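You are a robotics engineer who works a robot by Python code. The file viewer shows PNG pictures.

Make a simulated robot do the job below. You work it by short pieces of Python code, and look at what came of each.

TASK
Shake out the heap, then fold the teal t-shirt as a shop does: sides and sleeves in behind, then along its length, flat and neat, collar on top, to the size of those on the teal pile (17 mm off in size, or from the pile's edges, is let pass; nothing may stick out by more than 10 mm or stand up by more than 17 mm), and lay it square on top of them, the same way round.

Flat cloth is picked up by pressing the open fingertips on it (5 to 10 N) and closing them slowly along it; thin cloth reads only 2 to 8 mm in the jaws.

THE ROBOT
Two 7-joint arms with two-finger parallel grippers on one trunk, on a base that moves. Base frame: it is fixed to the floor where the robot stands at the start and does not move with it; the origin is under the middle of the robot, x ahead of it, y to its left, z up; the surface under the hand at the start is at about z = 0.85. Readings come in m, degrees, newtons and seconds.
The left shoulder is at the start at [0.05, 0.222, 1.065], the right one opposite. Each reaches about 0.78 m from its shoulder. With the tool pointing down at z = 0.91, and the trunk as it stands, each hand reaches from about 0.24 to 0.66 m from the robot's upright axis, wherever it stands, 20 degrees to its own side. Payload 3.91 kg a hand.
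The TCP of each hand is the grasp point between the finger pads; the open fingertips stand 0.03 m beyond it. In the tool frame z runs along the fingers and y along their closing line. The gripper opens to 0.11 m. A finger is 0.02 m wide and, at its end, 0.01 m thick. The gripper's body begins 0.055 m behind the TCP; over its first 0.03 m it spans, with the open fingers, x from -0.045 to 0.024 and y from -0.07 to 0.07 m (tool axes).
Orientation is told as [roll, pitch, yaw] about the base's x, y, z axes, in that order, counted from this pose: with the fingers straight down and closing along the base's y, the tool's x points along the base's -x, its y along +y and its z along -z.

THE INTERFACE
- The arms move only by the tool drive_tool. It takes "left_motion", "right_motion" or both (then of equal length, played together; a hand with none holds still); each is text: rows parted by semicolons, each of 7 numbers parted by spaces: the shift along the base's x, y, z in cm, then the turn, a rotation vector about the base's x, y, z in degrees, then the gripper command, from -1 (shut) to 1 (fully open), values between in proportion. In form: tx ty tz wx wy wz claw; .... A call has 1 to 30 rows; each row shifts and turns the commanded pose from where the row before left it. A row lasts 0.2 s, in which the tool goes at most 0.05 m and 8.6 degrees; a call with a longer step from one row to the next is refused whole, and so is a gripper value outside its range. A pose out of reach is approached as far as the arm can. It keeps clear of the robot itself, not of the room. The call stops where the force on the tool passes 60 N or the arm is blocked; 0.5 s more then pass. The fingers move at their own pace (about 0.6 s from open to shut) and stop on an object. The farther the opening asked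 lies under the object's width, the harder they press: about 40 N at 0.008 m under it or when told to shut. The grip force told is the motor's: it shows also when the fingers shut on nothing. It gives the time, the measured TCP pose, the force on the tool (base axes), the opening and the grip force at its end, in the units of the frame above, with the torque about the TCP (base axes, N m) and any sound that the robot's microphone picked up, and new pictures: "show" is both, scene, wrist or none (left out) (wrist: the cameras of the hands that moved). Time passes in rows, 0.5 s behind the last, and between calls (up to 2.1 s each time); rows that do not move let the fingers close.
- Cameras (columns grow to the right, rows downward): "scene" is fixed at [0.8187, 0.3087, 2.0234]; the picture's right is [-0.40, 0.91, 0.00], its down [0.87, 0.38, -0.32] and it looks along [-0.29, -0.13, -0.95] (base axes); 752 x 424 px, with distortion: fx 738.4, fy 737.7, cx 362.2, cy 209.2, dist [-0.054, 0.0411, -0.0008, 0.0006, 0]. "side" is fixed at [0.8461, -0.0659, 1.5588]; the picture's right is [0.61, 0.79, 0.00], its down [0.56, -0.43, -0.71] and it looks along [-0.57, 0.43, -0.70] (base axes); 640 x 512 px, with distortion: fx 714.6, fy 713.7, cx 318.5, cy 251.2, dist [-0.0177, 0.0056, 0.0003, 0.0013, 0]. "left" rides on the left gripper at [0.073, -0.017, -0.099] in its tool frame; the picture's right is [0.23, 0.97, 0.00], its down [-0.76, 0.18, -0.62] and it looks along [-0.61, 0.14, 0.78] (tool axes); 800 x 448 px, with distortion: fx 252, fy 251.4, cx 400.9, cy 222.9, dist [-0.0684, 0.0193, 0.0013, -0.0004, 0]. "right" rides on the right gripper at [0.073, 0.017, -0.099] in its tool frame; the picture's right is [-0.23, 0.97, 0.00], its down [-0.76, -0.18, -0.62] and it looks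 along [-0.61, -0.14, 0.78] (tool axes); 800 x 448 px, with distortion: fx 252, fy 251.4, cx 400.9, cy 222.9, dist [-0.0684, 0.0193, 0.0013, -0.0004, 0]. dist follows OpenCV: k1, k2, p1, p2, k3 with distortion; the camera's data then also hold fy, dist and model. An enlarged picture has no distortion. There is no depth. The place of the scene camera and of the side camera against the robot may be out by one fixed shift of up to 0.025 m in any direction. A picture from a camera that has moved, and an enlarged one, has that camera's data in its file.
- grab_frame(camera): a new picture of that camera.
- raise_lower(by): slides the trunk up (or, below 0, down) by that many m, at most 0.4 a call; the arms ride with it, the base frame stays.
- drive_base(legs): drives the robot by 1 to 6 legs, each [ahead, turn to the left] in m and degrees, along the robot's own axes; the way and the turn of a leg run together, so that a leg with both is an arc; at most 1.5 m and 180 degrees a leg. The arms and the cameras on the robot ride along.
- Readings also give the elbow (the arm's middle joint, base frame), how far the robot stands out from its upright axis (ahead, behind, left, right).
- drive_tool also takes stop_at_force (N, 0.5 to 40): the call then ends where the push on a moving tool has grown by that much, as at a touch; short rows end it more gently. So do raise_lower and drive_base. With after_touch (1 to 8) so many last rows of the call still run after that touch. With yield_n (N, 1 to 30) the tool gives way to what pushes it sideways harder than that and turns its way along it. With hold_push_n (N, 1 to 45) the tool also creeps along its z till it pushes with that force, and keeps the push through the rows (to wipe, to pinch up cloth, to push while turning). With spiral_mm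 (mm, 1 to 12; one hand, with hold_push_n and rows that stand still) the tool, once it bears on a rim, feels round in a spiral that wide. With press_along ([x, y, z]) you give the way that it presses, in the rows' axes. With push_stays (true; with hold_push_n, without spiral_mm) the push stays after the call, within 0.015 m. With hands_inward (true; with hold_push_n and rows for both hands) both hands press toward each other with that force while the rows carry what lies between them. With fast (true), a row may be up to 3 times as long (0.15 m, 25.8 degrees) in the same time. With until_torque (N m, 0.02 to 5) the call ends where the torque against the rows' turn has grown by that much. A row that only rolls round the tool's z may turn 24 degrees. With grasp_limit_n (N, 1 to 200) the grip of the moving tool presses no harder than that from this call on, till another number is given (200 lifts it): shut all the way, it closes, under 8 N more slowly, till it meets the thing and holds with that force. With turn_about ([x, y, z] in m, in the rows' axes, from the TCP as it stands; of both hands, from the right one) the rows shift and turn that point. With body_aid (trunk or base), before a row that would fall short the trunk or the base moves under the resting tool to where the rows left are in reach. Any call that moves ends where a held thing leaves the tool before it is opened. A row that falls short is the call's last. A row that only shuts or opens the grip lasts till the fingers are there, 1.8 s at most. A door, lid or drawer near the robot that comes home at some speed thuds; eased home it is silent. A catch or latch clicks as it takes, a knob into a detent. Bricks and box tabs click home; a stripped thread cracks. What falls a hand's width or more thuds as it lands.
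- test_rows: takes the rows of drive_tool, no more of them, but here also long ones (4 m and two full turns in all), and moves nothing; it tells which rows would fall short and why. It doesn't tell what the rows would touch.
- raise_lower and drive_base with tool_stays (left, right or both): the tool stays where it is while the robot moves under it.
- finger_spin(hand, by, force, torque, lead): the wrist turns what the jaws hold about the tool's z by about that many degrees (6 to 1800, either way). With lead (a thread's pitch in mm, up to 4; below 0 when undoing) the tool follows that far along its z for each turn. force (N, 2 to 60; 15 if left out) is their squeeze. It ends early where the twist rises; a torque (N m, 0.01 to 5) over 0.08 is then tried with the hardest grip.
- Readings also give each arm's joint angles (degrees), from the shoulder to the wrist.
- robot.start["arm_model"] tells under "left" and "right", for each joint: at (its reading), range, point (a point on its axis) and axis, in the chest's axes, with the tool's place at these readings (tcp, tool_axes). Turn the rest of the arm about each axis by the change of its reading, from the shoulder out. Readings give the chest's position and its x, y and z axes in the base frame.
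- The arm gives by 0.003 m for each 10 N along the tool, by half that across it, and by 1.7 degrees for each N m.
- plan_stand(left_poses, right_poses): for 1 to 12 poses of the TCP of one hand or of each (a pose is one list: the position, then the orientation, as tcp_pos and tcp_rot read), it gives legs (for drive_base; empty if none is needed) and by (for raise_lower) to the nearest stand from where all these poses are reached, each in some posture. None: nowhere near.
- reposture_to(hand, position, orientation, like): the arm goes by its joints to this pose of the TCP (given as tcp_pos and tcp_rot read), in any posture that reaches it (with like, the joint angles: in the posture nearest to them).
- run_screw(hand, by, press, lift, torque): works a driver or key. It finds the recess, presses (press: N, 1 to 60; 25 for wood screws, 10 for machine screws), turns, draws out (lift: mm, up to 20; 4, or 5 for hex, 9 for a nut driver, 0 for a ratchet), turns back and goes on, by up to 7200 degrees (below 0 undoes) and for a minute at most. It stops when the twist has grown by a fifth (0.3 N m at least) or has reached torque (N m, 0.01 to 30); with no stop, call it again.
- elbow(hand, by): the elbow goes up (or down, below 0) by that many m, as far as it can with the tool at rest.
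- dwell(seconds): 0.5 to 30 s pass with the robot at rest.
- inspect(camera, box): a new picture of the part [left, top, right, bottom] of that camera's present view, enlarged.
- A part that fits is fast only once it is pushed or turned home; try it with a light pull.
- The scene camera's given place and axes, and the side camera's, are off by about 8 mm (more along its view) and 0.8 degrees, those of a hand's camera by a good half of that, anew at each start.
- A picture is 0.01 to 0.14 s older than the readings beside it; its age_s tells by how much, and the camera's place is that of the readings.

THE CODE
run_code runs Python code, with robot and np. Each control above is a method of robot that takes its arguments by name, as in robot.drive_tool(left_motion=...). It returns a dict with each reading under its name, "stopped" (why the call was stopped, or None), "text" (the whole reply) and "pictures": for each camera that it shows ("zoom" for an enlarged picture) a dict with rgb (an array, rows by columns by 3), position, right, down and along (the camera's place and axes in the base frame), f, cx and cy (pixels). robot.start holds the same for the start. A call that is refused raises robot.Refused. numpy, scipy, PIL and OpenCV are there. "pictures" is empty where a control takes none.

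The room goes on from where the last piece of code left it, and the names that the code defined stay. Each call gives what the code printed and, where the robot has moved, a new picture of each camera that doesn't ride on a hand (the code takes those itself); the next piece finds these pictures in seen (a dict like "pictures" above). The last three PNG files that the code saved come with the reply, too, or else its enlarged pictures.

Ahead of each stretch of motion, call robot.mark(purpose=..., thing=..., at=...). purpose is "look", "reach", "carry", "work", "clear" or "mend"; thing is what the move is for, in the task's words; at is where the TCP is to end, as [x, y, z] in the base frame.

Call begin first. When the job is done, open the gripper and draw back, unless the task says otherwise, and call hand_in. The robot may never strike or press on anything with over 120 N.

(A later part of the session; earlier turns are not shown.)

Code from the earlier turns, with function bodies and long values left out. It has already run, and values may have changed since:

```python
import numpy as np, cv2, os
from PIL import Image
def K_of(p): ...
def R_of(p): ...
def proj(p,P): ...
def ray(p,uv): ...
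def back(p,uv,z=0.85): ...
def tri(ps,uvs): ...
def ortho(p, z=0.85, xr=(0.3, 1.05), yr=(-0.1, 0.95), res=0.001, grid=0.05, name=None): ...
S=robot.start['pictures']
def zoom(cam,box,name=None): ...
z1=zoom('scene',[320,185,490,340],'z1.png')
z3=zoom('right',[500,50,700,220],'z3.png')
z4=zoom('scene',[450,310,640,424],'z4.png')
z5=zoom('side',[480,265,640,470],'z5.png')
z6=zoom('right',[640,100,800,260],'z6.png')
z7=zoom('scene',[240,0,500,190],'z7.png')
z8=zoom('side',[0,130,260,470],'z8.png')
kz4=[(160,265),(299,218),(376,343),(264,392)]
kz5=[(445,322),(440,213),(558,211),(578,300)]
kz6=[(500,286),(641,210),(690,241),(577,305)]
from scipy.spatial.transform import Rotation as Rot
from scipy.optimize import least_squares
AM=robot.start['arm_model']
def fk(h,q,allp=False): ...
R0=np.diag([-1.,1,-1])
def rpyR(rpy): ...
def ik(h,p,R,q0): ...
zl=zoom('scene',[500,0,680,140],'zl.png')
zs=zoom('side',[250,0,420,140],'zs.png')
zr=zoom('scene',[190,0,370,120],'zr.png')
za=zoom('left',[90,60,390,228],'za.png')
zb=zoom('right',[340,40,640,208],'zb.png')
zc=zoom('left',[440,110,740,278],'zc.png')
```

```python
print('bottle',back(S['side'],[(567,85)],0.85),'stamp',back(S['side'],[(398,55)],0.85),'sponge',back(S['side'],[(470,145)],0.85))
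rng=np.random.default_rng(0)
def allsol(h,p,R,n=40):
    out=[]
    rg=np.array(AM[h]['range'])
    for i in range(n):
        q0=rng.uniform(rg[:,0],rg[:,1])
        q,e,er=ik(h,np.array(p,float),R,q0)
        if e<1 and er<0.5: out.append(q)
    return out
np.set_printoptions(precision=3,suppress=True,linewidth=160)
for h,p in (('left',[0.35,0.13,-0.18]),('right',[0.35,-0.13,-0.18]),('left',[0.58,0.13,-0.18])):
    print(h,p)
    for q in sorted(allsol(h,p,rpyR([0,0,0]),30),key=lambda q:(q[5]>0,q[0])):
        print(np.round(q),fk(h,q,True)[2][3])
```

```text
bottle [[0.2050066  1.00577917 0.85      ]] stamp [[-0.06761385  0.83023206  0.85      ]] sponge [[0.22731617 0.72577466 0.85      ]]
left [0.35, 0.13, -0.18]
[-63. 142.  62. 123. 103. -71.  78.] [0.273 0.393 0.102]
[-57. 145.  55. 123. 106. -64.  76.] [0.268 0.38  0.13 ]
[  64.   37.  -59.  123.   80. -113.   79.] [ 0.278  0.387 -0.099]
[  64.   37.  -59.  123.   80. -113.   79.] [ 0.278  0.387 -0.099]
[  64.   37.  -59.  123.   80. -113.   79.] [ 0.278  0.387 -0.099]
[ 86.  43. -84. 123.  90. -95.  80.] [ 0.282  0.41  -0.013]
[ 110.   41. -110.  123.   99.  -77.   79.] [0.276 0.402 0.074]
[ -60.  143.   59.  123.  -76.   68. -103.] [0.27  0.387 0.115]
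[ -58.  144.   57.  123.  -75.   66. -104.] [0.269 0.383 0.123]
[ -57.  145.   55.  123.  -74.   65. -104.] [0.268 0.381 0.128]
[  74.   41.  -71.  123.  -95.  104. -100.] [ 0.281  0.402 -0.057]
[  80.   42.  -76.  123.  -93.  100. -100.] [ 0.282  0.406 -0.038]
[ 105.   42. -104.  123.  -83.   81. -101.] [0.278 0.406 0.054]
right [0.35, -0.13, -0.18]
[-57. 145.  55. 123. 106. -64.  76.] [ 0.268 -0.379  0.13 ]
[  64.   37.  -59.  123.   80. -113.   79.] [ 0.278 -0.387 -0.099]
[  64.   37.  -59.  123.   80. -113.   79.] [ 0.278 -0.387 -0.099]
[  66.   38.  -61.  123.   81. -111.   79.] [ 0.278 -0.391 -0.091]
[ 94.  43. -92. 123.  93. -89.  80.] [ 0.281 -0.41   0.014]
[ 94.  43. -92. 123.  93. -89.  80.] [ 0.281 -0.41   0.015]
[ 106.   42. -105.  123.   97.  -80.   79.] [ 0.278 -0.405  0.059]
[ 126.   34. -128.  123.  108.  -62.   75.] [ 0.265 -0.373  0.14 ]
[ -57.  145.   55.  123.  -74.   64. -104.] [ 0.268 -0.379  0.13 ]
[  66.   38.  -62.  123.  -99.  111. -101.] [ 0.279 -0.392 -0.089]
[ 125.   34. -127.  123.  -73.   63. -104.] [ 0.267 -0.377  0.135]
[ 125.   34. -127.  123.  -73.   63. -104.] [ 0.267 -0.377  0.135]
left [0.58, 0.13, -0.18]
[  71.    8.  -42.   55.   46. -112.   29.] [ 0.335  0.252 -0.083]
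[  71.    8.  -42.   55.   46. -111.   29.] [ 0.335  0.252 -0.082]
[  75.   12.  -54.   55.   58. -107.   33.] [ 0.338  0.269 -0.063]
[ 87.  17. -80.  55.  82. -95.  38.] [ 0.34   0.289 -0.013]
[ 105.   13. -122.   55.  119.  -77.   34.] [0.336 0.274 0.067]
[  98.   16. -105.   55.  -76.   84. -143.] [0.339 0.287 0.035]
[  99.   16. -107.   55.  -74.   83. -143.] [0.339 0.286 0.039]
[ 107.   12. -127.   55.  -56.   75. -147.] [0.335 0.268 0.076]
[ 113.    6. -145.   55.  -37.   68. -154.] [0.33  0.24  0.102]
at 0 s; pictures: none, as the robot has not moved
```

```python
ST=dict(robot.start); PICS=[]
def upd(r,show=True):
    global ST
    for k,v in r.items():
        if k not in('pictures','text'): ST[k]=v
    if show: brief(r)
    return r
def brief(r):
    print('t',r.get('clock'),'stopped:',r.get('stopped'))
    for h in('left','right'):
        if h+'_tcp_pos' in r:
            print(' ',h,np.array(r[h+'_tcp_pos']).round(4).tolist(),r[h+'_tcp_rot'],'F',r[h+'_contact_force'],'w',r[h+'_gripper_width'],'g',r[h+'_grasp_force'],'q',np.round(r[h+'_joint angles']).astype(int).tolist())
    known=('clock','left_','right_','trunk travel','robot x','stands out','chest')
    ex=[l for l in r['text'].split('\n') if l and not l.startswith(known)]
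    print('  base',r.get('robot x, y, heading'),'chest',r.get('chest position'),ex)
def pose(h): return np.array(ST[h+'_tcp_pos'],float), rpyR(ST[h+'_tcp_rot'])
def Rrpy(R): return Rot.from_matrix(R@R0.T).as_euler('xyz',degrees=True)
def claw(w): return float(np.clip(2*w/0.11-1,-1,1))
CL={'left':1.0,'right':1.0}
def rows_of(h,seq,start=None):
    p,R=start if start else pose(h); out=[]
    for (p2,R2,c) in seq:
        d=(np.array(p2)-p)*100; w=Rot.from_matrix(R2@R.T).as_rotvec(degrees=True)
        out.append(' '.join(f'{v:.3f}' for v in list(d)+list(w)+[c])); p,R=np.array(p2),R2
    return '; '.join(out)
def slerp(Ra,Rb,s): return Rot.from_rotvec(Rot.from_matrix(Rb@Ra.T).as_rotvec()*s).as_matrix()@Ra
def ease(s): return s*s*(3-2*s)*0.5+0.5*s
def line(a,b,n,c0,c1=None,e=True):
    c1=c0 if c1 is None else c1
    out=[]
    for i in range(1,n+1):
        s=ease(i/n) if e else i/n
        out.append((a[0]+(np.array(b[0])-a[0])*s,slerp(a[1],b[1],s),c0+(c1-c0)*i/n))
    return out
def nrows(a,b,v=0.04,w=7.0):
    return max(2,int(np.ceil(1.25*max(np.linalg.norm(np.array(b[0])-a[0])/v,np.degrees(Rot.from_matrix(b[1]@a[1].T).magnitude())/w))))
def run(left=None,right=None,test=False,**kw):
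    a={}
    if left is not None: a['left_motion']=rows_of('left',left)
    if right is not None: a['right_motion']=rows_of('right',right)
    if test:
        r=robot.test_rows(**a); print(r['text']); return r
    r=robot.drive_tool(**a,**kw)
    if left is not None: CL['left']=left[-1][2]
    if right is not None: CL['right']=right[-1][2]
    return upd(r)
robot.mark(purpose='reach',thing='heap (teal t-shirt)',at=[0.35,-0.14,1.07])
a=pose('right'); b=(np.array([0.35,-0.14,1.07]),rpyR([0,0,0]))
r=run(right=line(a,b,nrows(a,b),1.0,claw(0.05)))
robot.mark(purpose='reach',thing='heap (teal t-shirt)',at=[0.35,0.135,1.07])
q,e,er=ik('left',np.array([0.35,0.138,0.005]),rpyR([0,0,0]),[115,35,-105,115,95,-90,75]); print(q,e,er)
r=upd(robot.reposture_to(hand='left',position=[0.35,0.135,1.07],orientation=[0,0,0],like=[float(v) for v in q]))
print(r['text'])
```

```text
t 1.5 stopped: None
  left [0.2853, 0.3996, 1.121] [0.0, -0.1, 0.1] F [-0.2, 1.2, -1.6] w 0.11 g 0.0 q [19, 133, -1, 106, 136, -96, 11]
  right [0.3496, -0.1401, 1.0696] [0.0, 0.1, 0.0] F [-1.1, 0.8, -1.3] w 0.0499 g 0.1 q [134, 40, -103, 110, -54, 94, -112]
  base [0.0015, -0.0032, 0.0] chest [0.0001, 0.0001, 1.0649] ["right joints allow a turn about the tool's z of: [310.0, -70.0]"]
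[ 124.327   40.68   -91.562  110.313  121.935 -100.075   72.156] 0.0006743949521329699 0.0002016152392760863
t 5.6 stopped: None
  left [0.3501, 0.135, 1.0702] [0.2, 0.0, 0.2] F [-0.3, 2.2, -0.6] w 0.11 g 0.0 q [122, 40, -88, 110, 121, -102, 74]
  right [0.3501, -0.1395, 1.07] [0.0, 0.2, 0.0] F [0.0, -0.9, 0.9] w 0.0499 g 0.0 q [134, 40, -104, 110, -53, 94, -112]
  base [0.0015, -0.0032, 0.0] chest [0.0001, 0.0001, 1.0649] []
clock: 5.6
left_tcp_pos: [0.3501, 0.135, 1.0702]
left_tcp_rot: [0.2, 0.0, 0.2]
left_contact_force: [-0.3, 2.2, -0.6]
left_torque: [-0.45, 0.11, -0.22]
left_gripper_width: 0.11
left_grasp_force: 0.0
left_joint angles: [121.6, 40.0, -88.3, 110.0, 120.8, -101.9, 73.9]
left_elbow: [0.255, 0.398, 1.192]
right_tcp_pos: [0.3501, -0.1395, 1.07]
right_tcp_rot: [0.0, 0.2, 0.0]
right_contact_force: [0.0, -0.9, 0.9]
right_torque: [0.15, 0.0, 0.04]
right_gripper_width: 0.0499
right_grasp_force: 0.0
right_joint angles: [134.1, 39.9, -103.5, 110.2, -53.3, 93.8, -112.4]
right_elbow: [0.226, -0.398, 1.229]
trunk travel left (down, up): [-0.307, 0.175]
robot x, y, heading: [0.0015, -0.0032, 0.0]
stands out: [0.4, 0.29, 0.46, 0.46]
chest position: [0.0001, 0.0001, 1.0649]
chest axes: [[1.0, 0.0, 0.0], [0.0, 1.0, -0.0002], [0.0, 0.0002, 1.0]]
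at 6 s; pictures: scene, side
```

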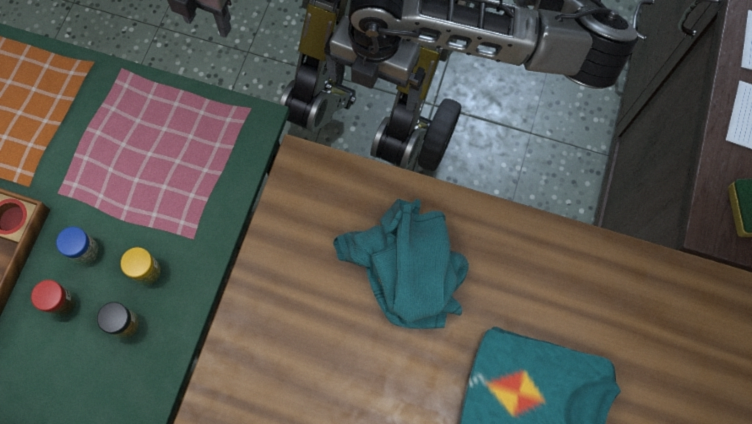

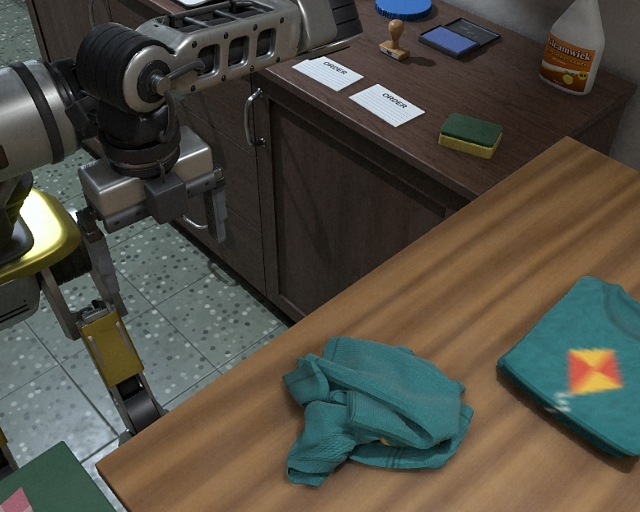

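```python
def grab(cam,name=None):
    p=robot.grab_frame(camera=cam)['pictures'][cam]
    if name: Image.fromarray(p['rgb']).save(name)
    return p
CALV=[]
CALV.append(dict(tag='ready0',st=dict(ST),left=grab('left'),right=grab('right'),scene=zoom('scene',[150,0,450,168],'c1.png'),side=zoom('side',[40,110,260,286],'c2.png')))
robot.mark(purpose='reach',thing='heap (teal t-shirt)',at=[0.49,0.42,1.07])
r=upd(robot.drive_base(legs=[[0,75],[0.165,0],[0.157,-69.5]]))
print(r['stands out'])
pl=grab('left','l.png'); pr=grab('right','r.png')
```

```text
t 13.5 stopped: None
  left [0.4855, 0.4276, 1.0699] [0.1, 0.1, 6.6] F [-0.3, 1.1, 0.1] w 0.11 g 0.0 q [122, 40, -88, 110, 121, -102, 74]
  right [0.5165, 0.1545, 1.0695] [0.0, 0.2, 6.3] F [0.1, 0.3, 1.3] w 0.0499 g 0.1 q [134, 40, -103, 110, -54, 94, -112]
  base [0.1558, 0.2539, 6.3] chest [0.1528, 0.2545, 1.0649] []
[0.4, 0.29, 0.46, 0.46]
at 14 s; pictures: scene, side, c2.png, l.png, r.png
```

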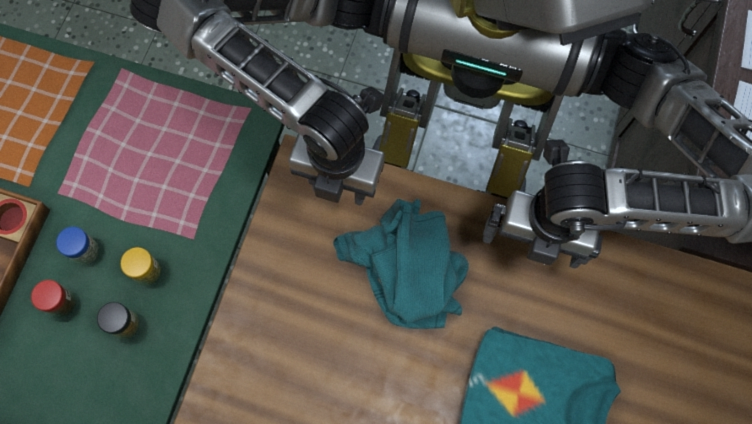

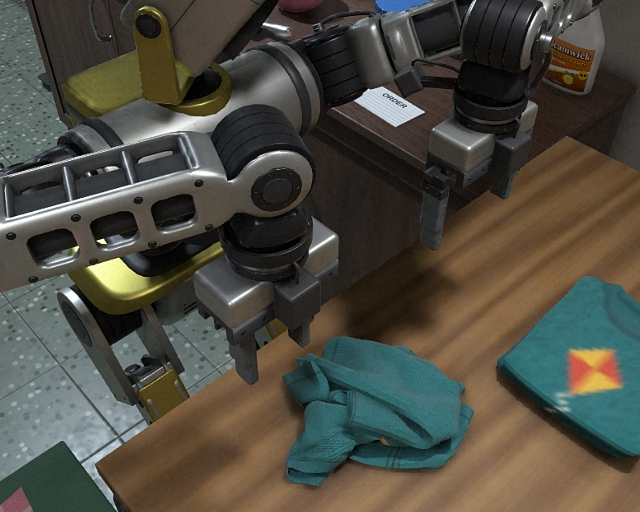

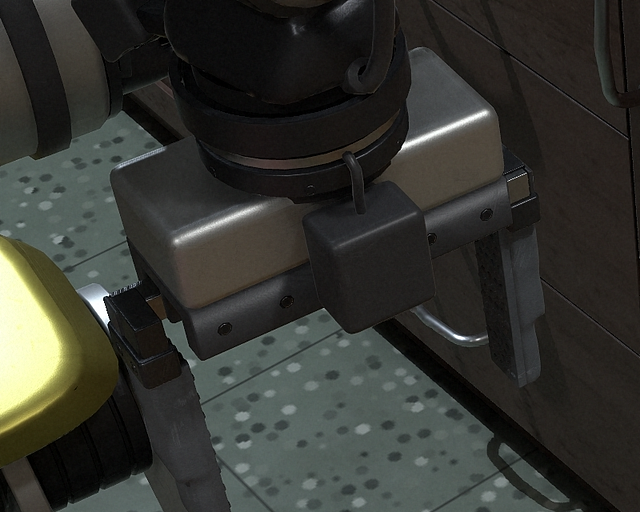

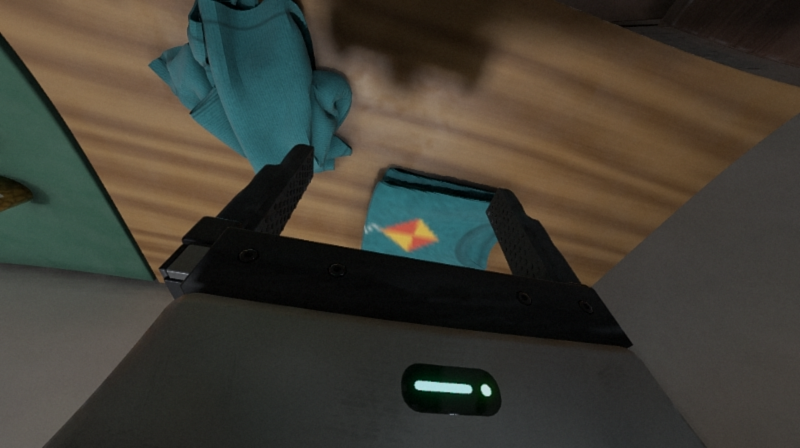

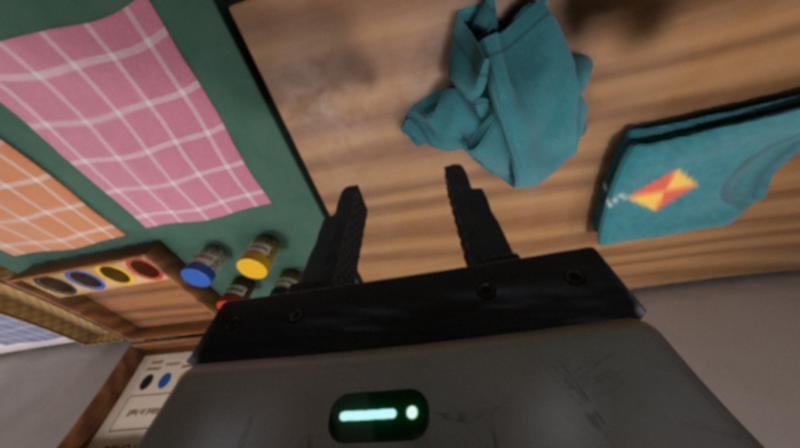

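```python
h1=zoom('left',[110,0,400,190],'h1.png'); h2=zoom('right',[370,0,640,195],'h2.png'); h3=zoom('side',[275,325,485,495],'h3.png')
print(h1['rgb'].shape,h2['rgb'].shape)
```

```text
(448, 800, 3) (448, 800, 3)
at 14 s; pictures: h1.png, h2.png, h3.png
```

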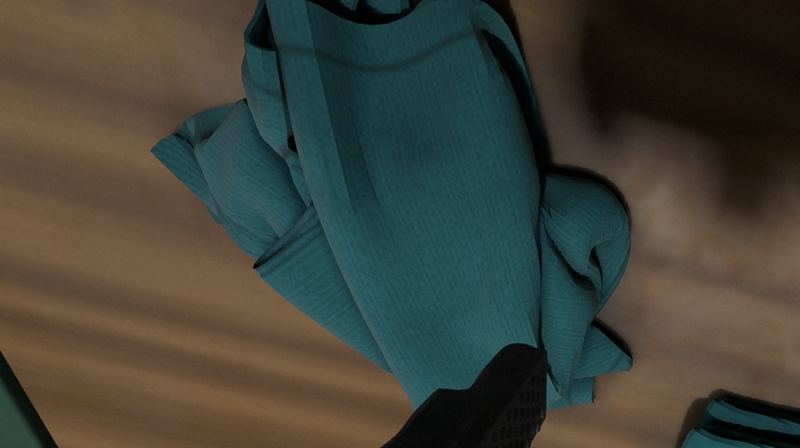

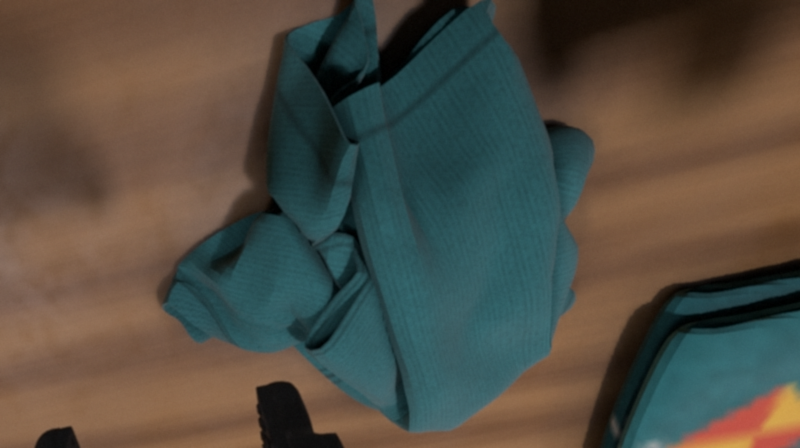

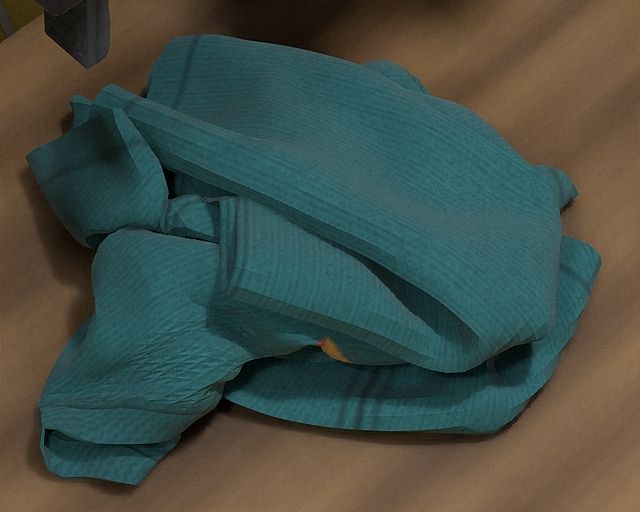

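```python
k1=zoom('left',[345,155,545,267],'k1.png'); k2=zoom('right',[570,80,800,250],'k2.png'); k3=zoom('right',[100,0,400,240],'k3.png')
```

```text
at 14 s; pictures: k1.png, k2.png, k3.png
```

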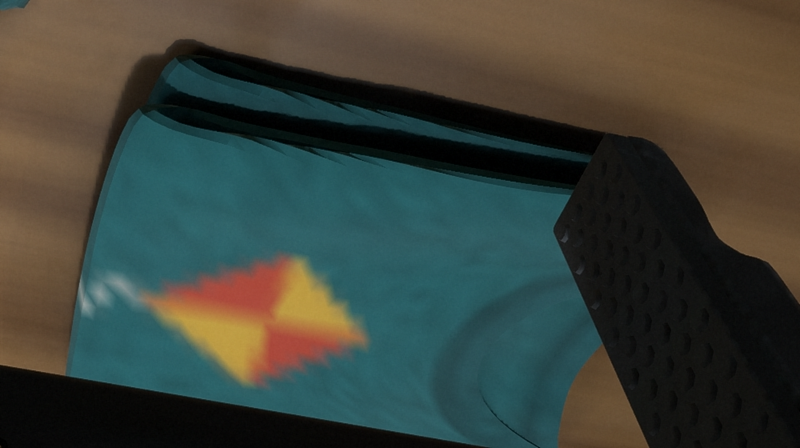

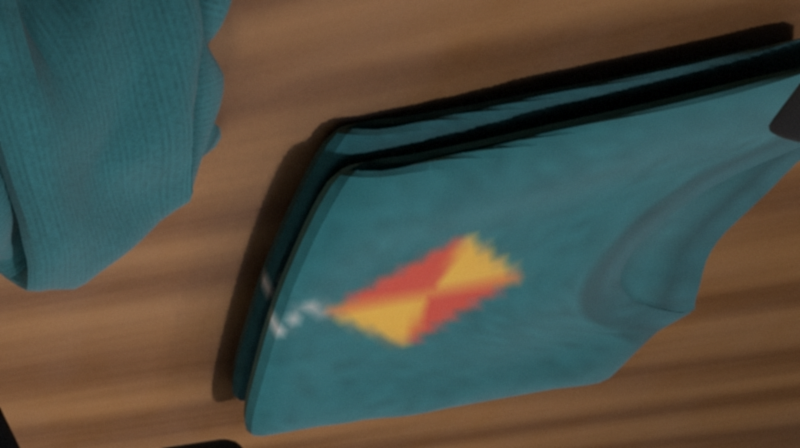

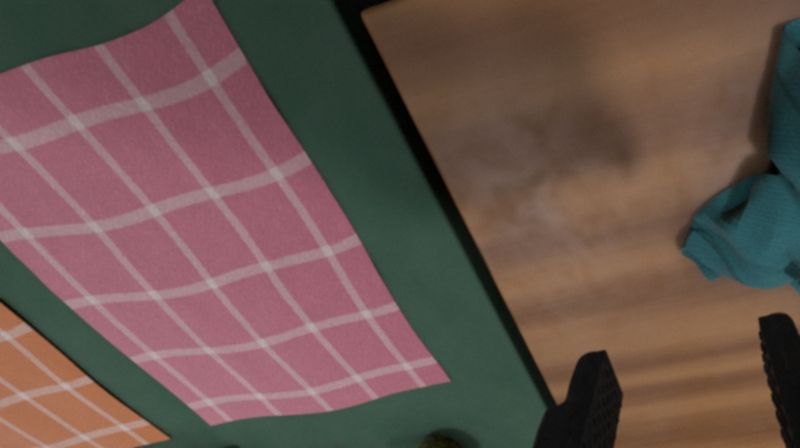

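```python
k4=zoom('scene',[40,60,390,257],'k4.png'); k5=zoom('side',[70,300,330,508],'k5.png'); k6=zoom('side',[400,110,600,270],'k6.png')
k7=zoom('scene',[470,190,620,275])
```

```text
at 14 s; pictures: k4.png, k5.png, k6.png
```

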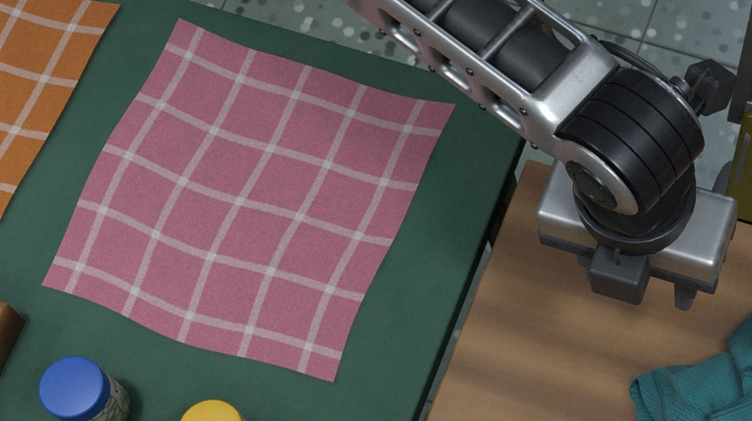

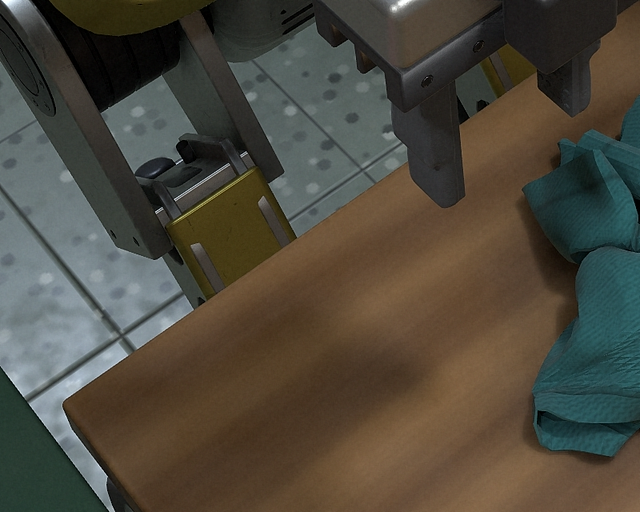

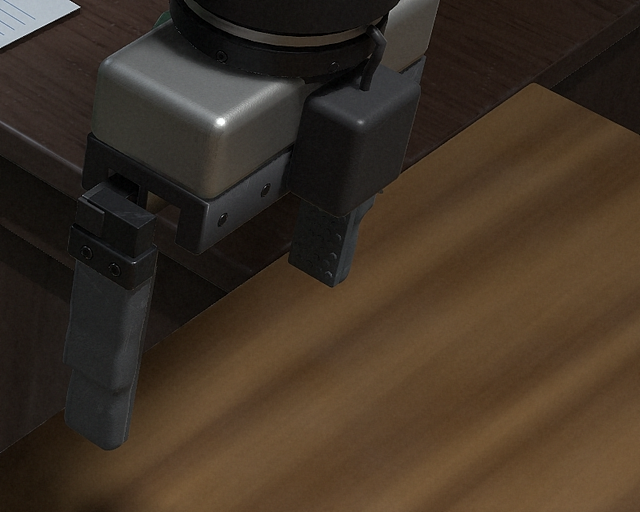

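```python
COR={c:np.zeros(6) for c in('scene','side','left','right')}
def cor(p,cam,x=None):
    x=COR[cam] if x is None else x
    R=R_of(p); q=dict(p)
    q['position']=np.array(p['position'])+R.T@x[:3]
    R2=Rot.from_rotvec(x[3:]).as_matrix()@R
    q['right'],q['down'],q['along']=R2
    return q
def toolpt(st,h,l): return np.array(st[h+'_tcp_pos'])+rpyR(st[h+'_tcp_rot'])@np.array(l)
st0=robot.start; st1=CALV[0]['st']; st2=dict(ST)
OBS=[]  # (name or xyz, cam, pic, uv, sigma in native px)
def ob(n,cam,p,uv,s=0.7): OBS.append((n,cam,p,np.array(uv,float),s*p['f']/S[cam]['f']))
for n,a,b,c,d,e in zip(('kb','kn','kt','kf','kc'),kz4+[(282,302)],kz5+[(505,261)],kz6+[(605,257)],[(142,299),(291,255),(369,344),(252,387),(272,320)],[(325,312),(472,233),(523,277),(407,347),(432,291)]):
    s=0.5 if n=='kc' else 1.0
    ob(n,'scene',z4,a,s);ob(n,'side',z5,b,s);ob(n,'right',z6,c,s);ob(n,'left',k1,d,s);ob(n,'right',k2,e,s)
ob('T1','scene',z7,(187,298));ob('T1','side',z8,(159,503));ob('T1','side',k5,(62,404));ob('T1','left',za,(74,130));ob('T1','right',zb,(146,161));ob('T1','right',k3,(361,14))
ob('T2','side',k6,(532,82));ob('T2','left',zc,(617,192))
ob('p1','scene',k4,(333,382));ob('p1','right',k3,(450,381));ob('p1','left',za,(135,433));ob('p1','right',S['right'],(397,227))
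ob('p2','scene',k4,(42,284));ob('p2','right',k3,(210,425))
ob('p3','scene',k4,(455,105));ob('p3','right',S['right'],(337,94));
ob('p4','scene',k4,(180,18));ob('p4','right',S['right'],(198,152));
ob('p5','scene',k4,(406,129));ob('p5','right',k3,(210,78));
ob('G1','scene',z7,(196,236));ob('G1','left',za,(31,14),1.5);ob('G1','right',zb,(88,62),1.5);ob('G1','side',z8,(109,467))
# fingertips (tool x=-0.01 is the side away from the robot)
ob(toolpt(st0,'left',[-0.01,-0.055,0.03]),'scene',zl,(189,284),1.2);ob(toolpt(st0,'left',[-0.01,0.055,0.03]),'scene',zl,(417,373),1.2)
ob(toolpt(st0,'left',[-0.01,-0.055,0.03]),'side',zs,(194,460),1.5);ob(toolpt(st0,'left',[-0.01,0.055,0.03]),'side',zs,(471,341),1.2);ob(toolpt(st0,'left',[0.01,0.055,0.03]),'side',zs,(433,317),1.2)
ob(toolpt(st0,'right',[-0.01,-0.055,0.03]),'scene',zr,(217,215),1.2)
ob(toolpt(st1,'left',[-0.01,0.055,0.03]),'side',CALV[0]['side'],(520,389),1.2)
ob(toolpt(st2,'left',[-0.01,0.055,0.03]),'side',k6,(332,288),1.2);ob(toolpt(st2,'left',[0.01,0.055,0.03]),'side',k6,(289,262),1.2)
ob(toolpt(st2,'left',[-0.01,-0.055,0.03]),'side',k6,(127,443),1.5)
ob(toolpt(st2,'right',[-0.01,0.025,0.03]),'side',k5,(573,117),1.2);ob(toolpt(st2,'right',[0.01,0.025,0.03]),'side',k5,(538,92),1.2);ob(toolpt(st2,'right',[-0.01,-0.025,0.03]),'side',k5,(465,197),1.5)
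ob(toolpt(st2,'right',[-0.01,0.025,0.03]),'scene',k4,(675,307),1.2)
ob(toolpt(st0,'left',[0.01,-0.055,0.03]),'left',za,(607,241),2);ob(toolpt(st0,'left',[-0.01,-0.055,0.03]),'left',za,(605,321),2)
ob(toolpt(st0,'left',[0.01,0.055,0.03]),'left',zc,(147,213),2);ob(toolpt(st0,'left',[-0.01,0.055,0.03]),'left',zc,(114,275),2)
ob(toolpt(st0,'right',[0.01,0.055,0.03]),'right',zb,(406,317),2);ob(toolpt(st0,'right',[-0.01,0.055,0.03]),'right',zb,(406,388),2)
ob(toolpt(st2,'right',[0.01,0.025,0.03]),'right',k3,(758,317),2);ob(toolpt(st2,'right',[0.01,-0.025,0.03]),'right',k3,(605,350),2);ob(toolpt(st2,'right',[-0.01,-0.025,0.03]),'right',k3,(623,394),2)
def BA(verbose=True,zfix={}):
    names=sorted({o[0] for o in OBS if isinstance(o[0],str)})
    X0=[tri([cor(o[2],o[1]) for o in OBS if isinstance(o[0],str) and o[0]==n],[o[3] for o in OBS if isinstance(o[0],str) and o[0]==n])[0] for n in names]
    cams=list(COR)
    def f(x,det=False):
        C={c:x[6*i:6*i+6] for i,c in enumerate(cams)}; X=dict(zip(names,x[24:].reshape(-1,3))); r=[]
        for n,cam,p,uv,s in OBS:
            P=X[n] if isinstance(n,str) else n
            r.append((proj(cor(p,cam,C[cam]),P)[0]-uv)/s)
        if det: return r,X
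        pr=[C[c]/(np.array([.015]*3+[.012]*3) if c in('scene','side') else np.array([.004]*3+[.008]*3)) for c in cams]
        ex=[(X['T1'][2]-X['T2'][2])/0.001]+[(X[n][2]-z)/0.001 for n,z in zfix.items()]
        return np.r_[np.concatenate(r),np.concatenate(pr),ex]
    s=least_squares(f,np.r_[np.concatenate([COR[c] for c in cams]),np.ravel(X0)],loss='soft_l1',x_scale=0.01)
    for i,c in enumerate(cams): COR[c]=s.x[6*i:6*i+6]
    r,X=f(s.x,True)
    if verbose:
        for c in cams: print(c,COR[c][:3]*1000,np.degrees(COR[c][3:]))
        for n in names: print(n,X[n].round(4))
        print([(o[0] if isinstance(o[0],str) else 'tip',o[1],rr.round(1)) for o,rr in zip(OBS,r) if np.abs(rr).max()>1.5])
    return X
XP=BA()
```

```text
scene [ 5.293 13.18  10.557] [-0.072 -0.403 -0.171]
side [15.823 -4.995  5.14 ] [0.076 0.252 0.739]
left [-4.255  2.298 -3.379] [ 0.002 -0.04   0.414]
right [-1.842 -1.737 -2.728] [ 0.07   0.206 -0.056]
G1 [ 0.345 -0.025  0.844]
T1 [ 0.396 -0.008  0.847]
T2 [0.301 0.893 0.847]
kb [0.656 0.452 0.885]
kc [0.649 0.504 0.883]
kf [0.685 0.509 0.884]
kn [0.614 0.499 0.887]
kt [0.647 0.546 0.883]
p1 [ 0.626 -0.062  0.852]
p2 [ 0.647 -0.309  0.851]
p3 [ 0.376 -0.082  0.85 ]
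p4 [ 0.398 -0.325  0.856]
p5 [ 0.411 -0.109  0.85 ]
[('kf', 'side', array([-0. ,  2.3])), ('p1', 'right', array([-1.4,  3.2])), ('G1', 'left', array([-10.3,   0. ]))]
at 14 s; pictures: none, as the robot has not moved
```

```python
OBS=[o for o in OBS if not(isinstance(o[0],str) and o[0]=='G1' and o[1]=='left')]
XP=BA(False); print(XP['T1'],XP['kc'])
def blend(ims,name):
    Image.fromarray(np.hstack(ims)).save(name)
kw=dict(z=0.884,xr=(0.52,0.78),yr=(0.40,0.68),res=0.0005,grid=0.02)
a=ortho(cor(k2,'right'),**kw); b=ortho(cor(k1,'left'),**kw); c=ortho(cor(z5,'side'),**kw); d=ortho(cor(z4,'scene'),**kw)
Image.fromarray(np.vstack([np.hstack([a,b]),np.hstack([c,d])])).save('pile.png')
# hem corner
print('hem corner',tri([cor(h2,'right'),cor(h3,'side'),cor(z1,'scene')],[(379,82),(111,85),(392,55)]))
print('cone tip',tri([cor(h2,'right'),cor(h3,'side'),cor(z1,'scene')],[(357,143),(122,109),(368,72)]))
print('cone right',tri([cor(h2,'right'),cor(h3,'side'),cor(z1,'scene')],[(289,32),(27,154),(358,37)]))
print('hem left',tri([cor(z3,'right'),cor(h3,'side'),cor(z1,'scene')],[(506,58),(170,40),(480,75)]))
print('collar',tri([cor(h2,'right'),cor(h3,'side'),cor(z1,'scene'),cor(h1,'left')],[(300,347),(218,290),(283,188),(254,267)]))
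h4=zoom('scene',[365,190,455,241],'h4.png'); h5=zoom('right',[430,0,570,80],'h5.png')
```

```text
[ 0.396 -0.008  0.847] [0.649 0.504 0.883]
hem corner (array([0.449, 0.244, 0.905]), [np.float64(0.00039451492815507564), np.float64(0.000413944817862155), np.float64(0.00040155686144908336)])
cone tip (array([0.467, 0.236, 0.915]), [np.float64(0.00048677301757230296), np.float64(0.0003227186855858143), np.float64(0.00026741279885228334)])
cone right (array([0.429, 0.218, 0.859]), [np.float64(0.000537297282257364), np.float64(0.0005902897432906364), np.float64(0.0010825370662459499)])
hem left (array([0.428, 0.293, 0.875]), [np.float64(0.0013815615122892944), np.float64(0.0034015746252517272), np.float64(0.0024047519981147004)])
collar (array([0.549, 0.218, 0.913]), [np.float64(0.0015219289650974521), np.float64(0.0020225521099000725), np.float64(0.0005664714090728783), np.float64(0.0023098023212337)])
at 14 s; pictures: pile.png, h4.png, h5.png
```

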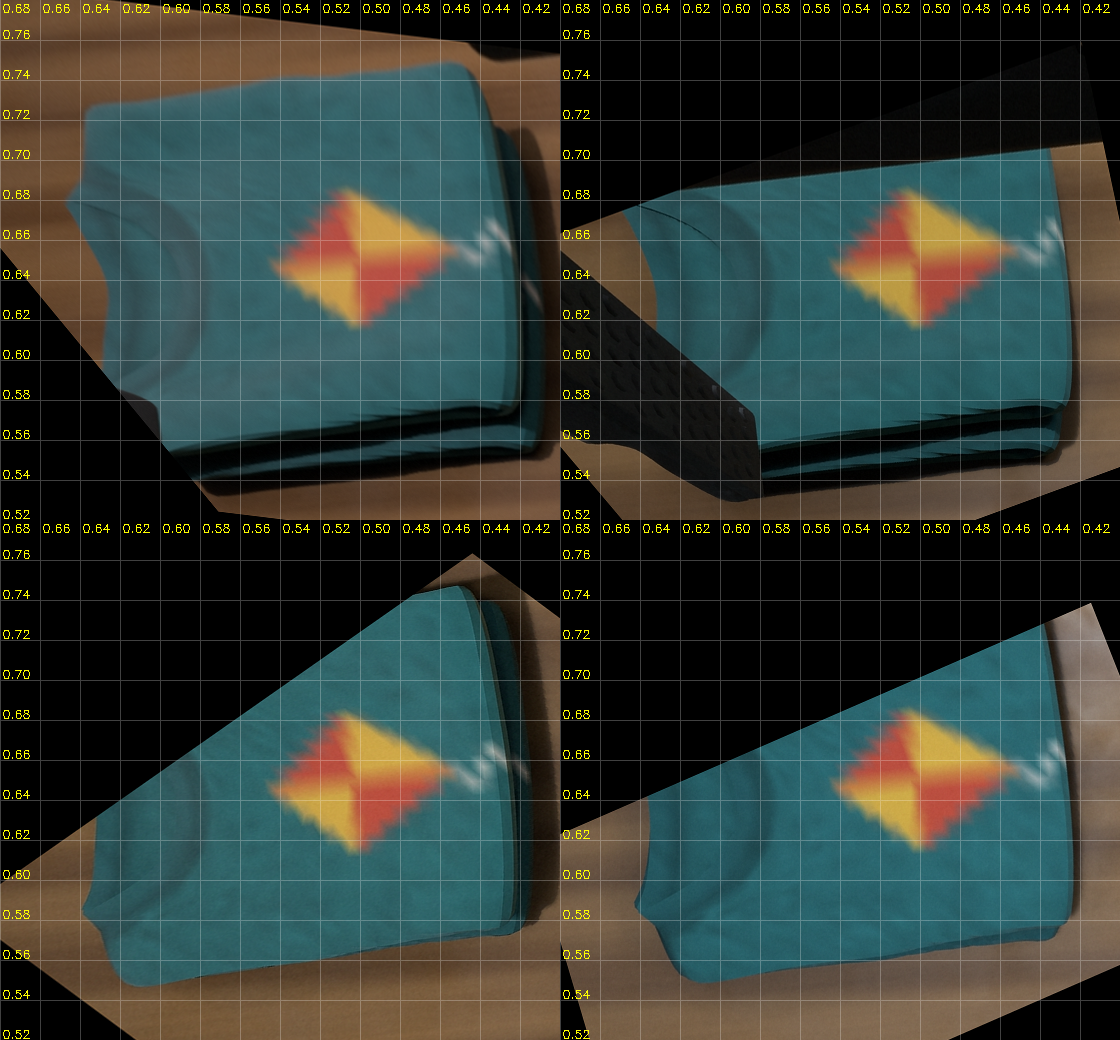

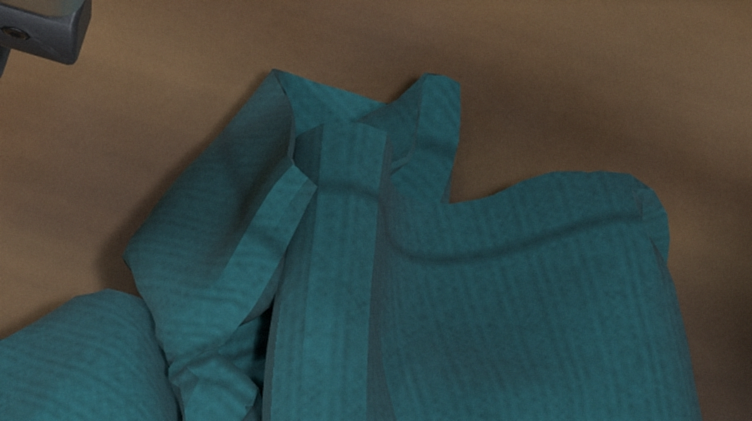

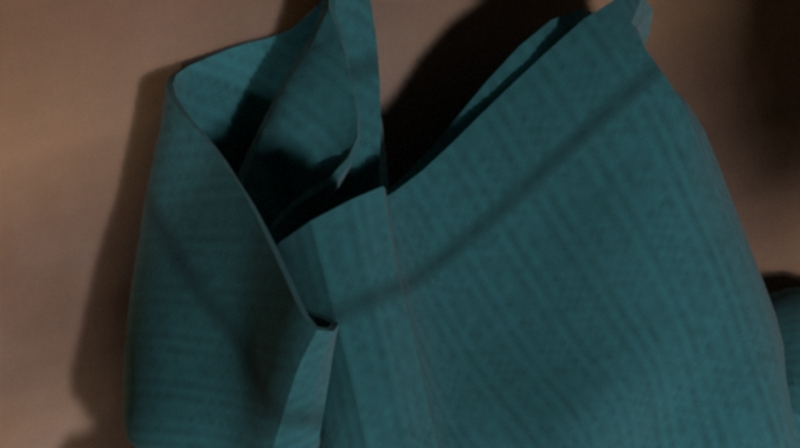

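```python
HD=6.0
robot.mark(purpose='reach',thing='hem of the teal t-shirt',at=[0.44,0.29,0.98])
aL=pose('left'); bL=(np.array([0.44,0.29,0.985]),rpyR([0,0,HD]))
aR=pose('right'); bR=(np.array([0.47,0.06,1.04]),rpyR([0,0,30]))
n=max(nrows(aL,bL),nrows(aR,bR))+1
sl=line(aL,bL,n,1.0,claw(0.045)); sr=line(aR,bR,n,claw(0.05))
run(sl,sr,test=True)
r=run(sl,sr)
g1=zoom('left',[230,20,570,210],'g1.png'); g2=zoom('right',[420,0,720,168],'g2.png'); pl=grab('left','l.png')
```

```text
every row is in reach
t 15.4 stopped: None
  left [0.4399, 0.2897, 0.9844] [0.3, -0.1, 6.2] F [0.3, 3.3, 0.4] w 0.045 g 0.0 q [117, 17, -92, 116, 115, -85, 98]
  right [0.4702, 0.0597, 1.0395] [0.0, -0.1, 30.2] F [0.4, 1.8, 2.4] w 0.0499 g 0.0 q [134, 63, -102, 128, -57, 100, -138]
  base [0.1559, 0.254, 6.3] chest [0.1528, 0.2547, 1.065] ["left joints allow a turn about the tool's z of: [270.0, -100.0]", "right joints allow a turn about the tool's z of: [320.0, -40.0]"]
at 15 s; pictures: scene, side, g1.png, g2.png, l.png
```

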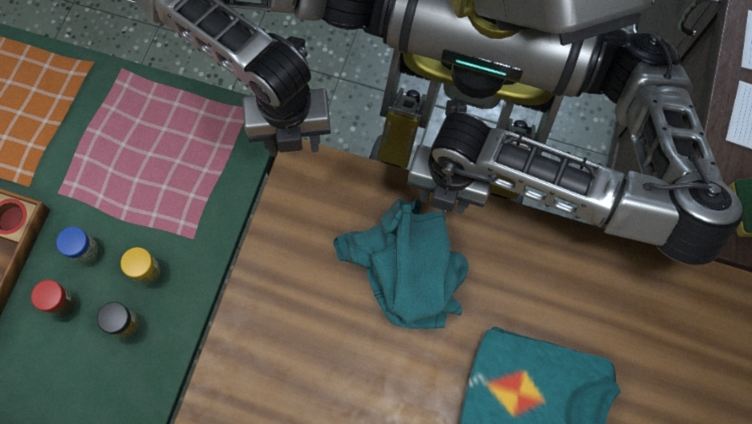

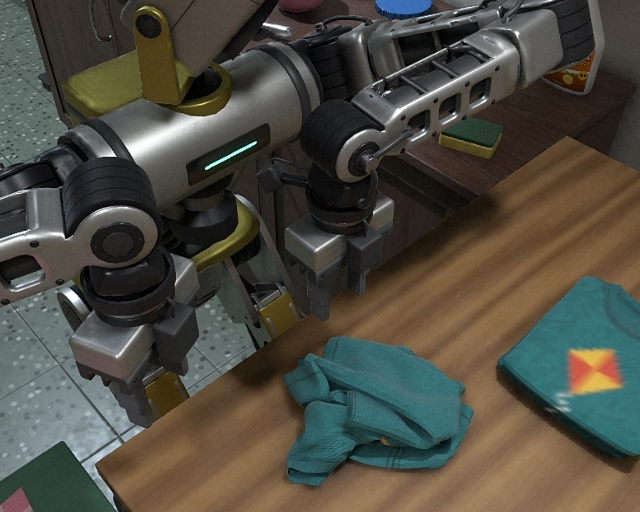

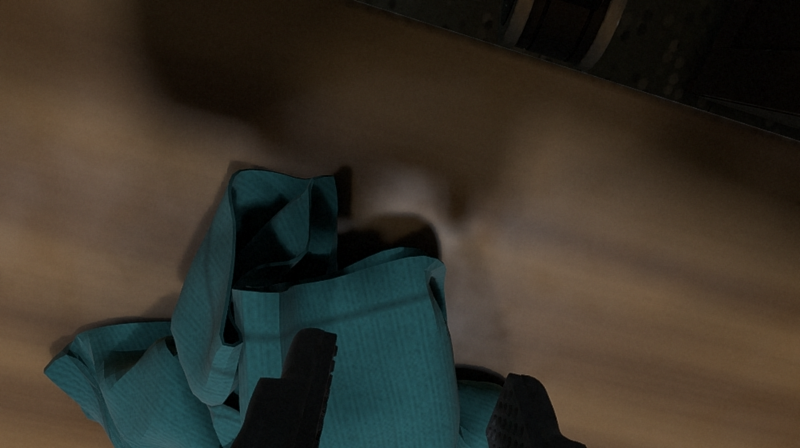

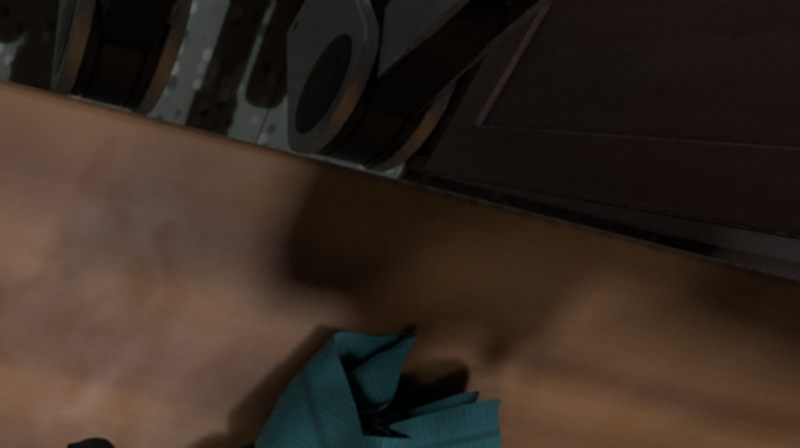

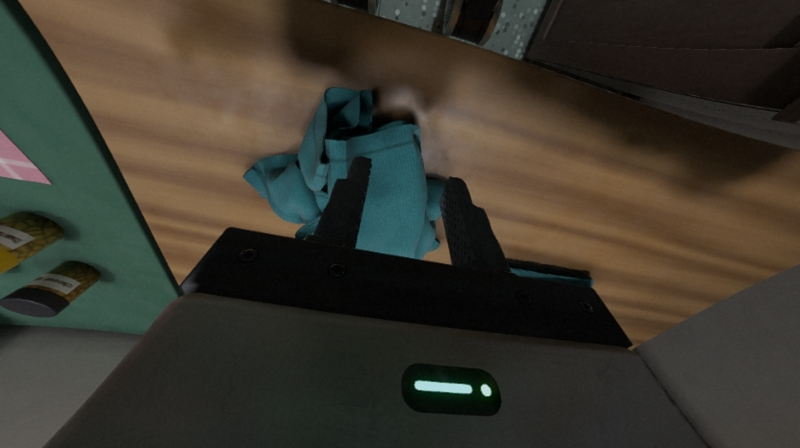

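```python
def bright(p,name,g=0.65):
    im=p['rgb'].astype(float)/255
    im=(im/np.percentile(im,99.5)).clip(0,1)**g
    Image.fromarray((im*255).astype(np.uint8)).save(name)
g3=zoom('left',[300,78,440,168]); bright(g3,'g3.png')
g4=zoom('right',[510,110,650,200]); bright(g4,'g4.png')
g5=zoom('side',[275,325,385,415]); bright(g5,'g5.png')
```

```text
at 15 s; pictures: g3.png, g4.png, g5.png
```

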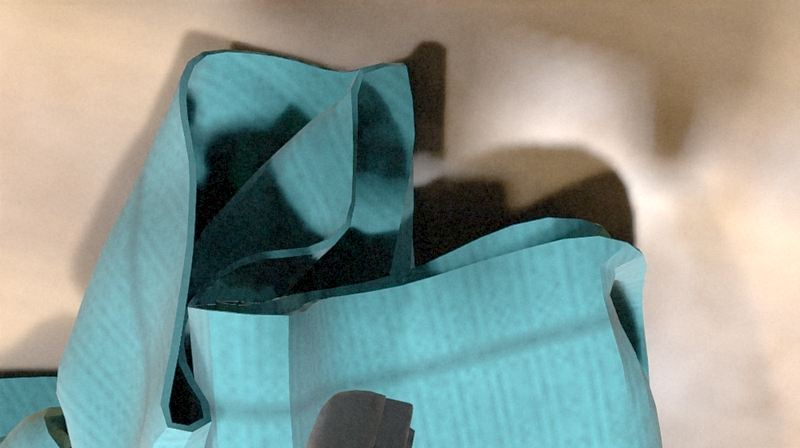

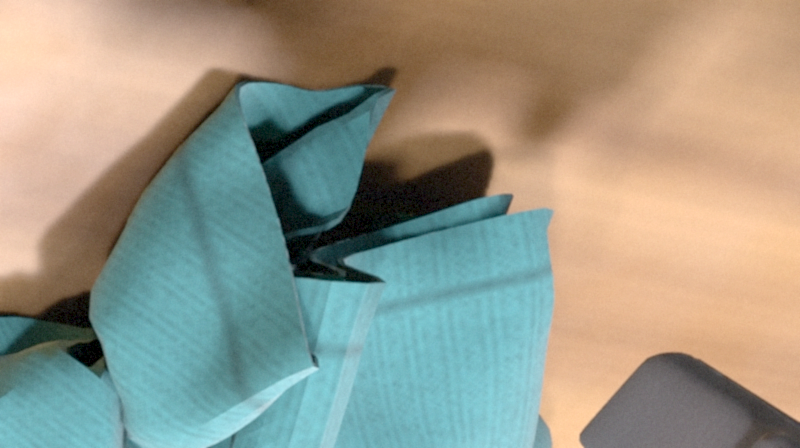

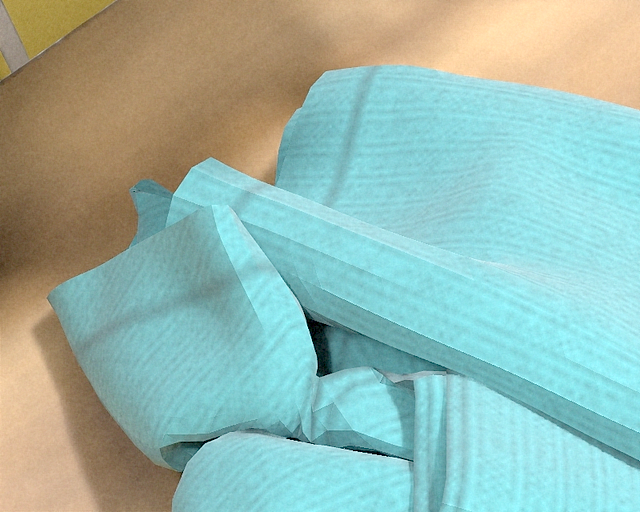

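```python
g6=zoom('side',[278,385,398,490]); bright(g6,'g6.png',0.9)
g7=zoom('scene',[325,220,425,290]); bright(g7,'g7.png',0.9)
pr=grab('right'); print(proj(cor(pr,'right'),[[0.53,0.18,0.88]]))
g8=zoom('right',[440,150,620,260]); bright(g8,'g8.png',0.9)
```

```text
[[481.516 199.421]]
at 15 s; pictures: g6.png, g7.png, g8.png
```

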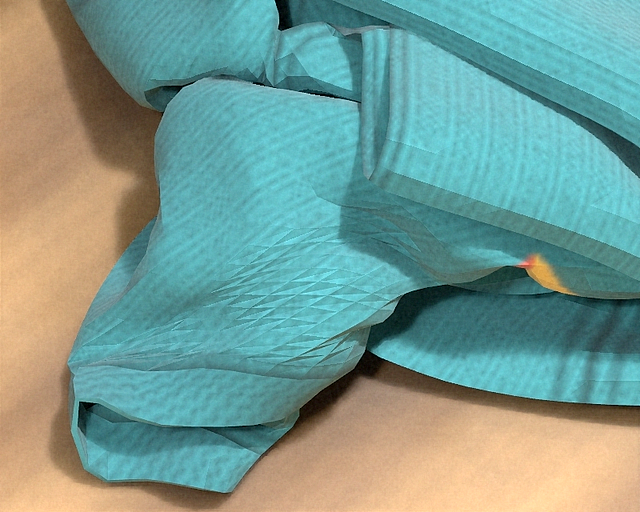

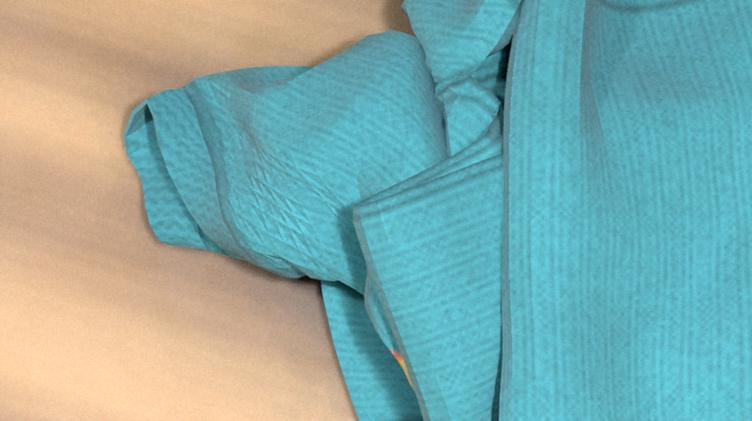

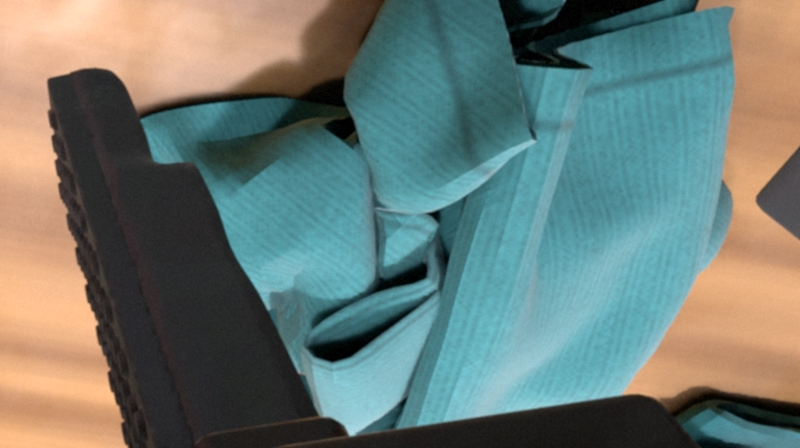

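```python
G6=cor(g6,'side');G7=cor(g7,'scene')
for n,a,b in(('near corner',(72,365),(140,103)),('far corner',(232,492),(158,241)),('low near',(105,481),(125,140)),('slit',(85,404),(147,103)),('band edge mid',(190,427),(178,195)),('seam mid',(200,366),(218,170)),('kite',(524,262),(395,352)),('bulge',(200,80),(395,32)),('cuff',(370,180),(354,207))):
    print(n,tri([G6,G7],[a,b]))
```

```text
near corner (array([0.536, 0.152, 0.886]), [np.float64(0.0027587538422904016), np.float64(0.002758753842290478)])
far corner (array([0.565, 0.17 , 0.858]), [np.float64(0.00040204342010616013), np.float64(0.0004020434201061845)])
low near (array([0.544, 0.15 , 0.854]), [np.float64(0.001849198285331148), np.float64(0.0018491982853310709)])
slit (array([0.534, 0.153, 0.869]), [np.float64(0.0005670608093421236), np.float64(0.0005670608093422388)])
band edge mid (array([0.552, 0.17 , 0.865]), [np.float64(0.0009136088118217892), np.float64(0.0009136088118218212)])
seam mid (array([0.544, 0.178, 0.871]), [np.float64(0.00015606088867518294), np.float64(0.00015606088867498047)])
kite (array([0.575, 0.242, 0.892]), [np.float64(0.00022079166718770343), np.float64(0.00022079166718754227)])
bulge (array([0.499, 0.21 , 0.901]), [np.float64(0.0010932444518858633), np.float64(0.0010932444518858087)])
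cuff (array([0.549, 0.219, 0.914]), [np.float64(0.00016810817290984097), np.float64(0.0001681081729098308)])
at 15 s; pictures: none, as the robot has not moved
```

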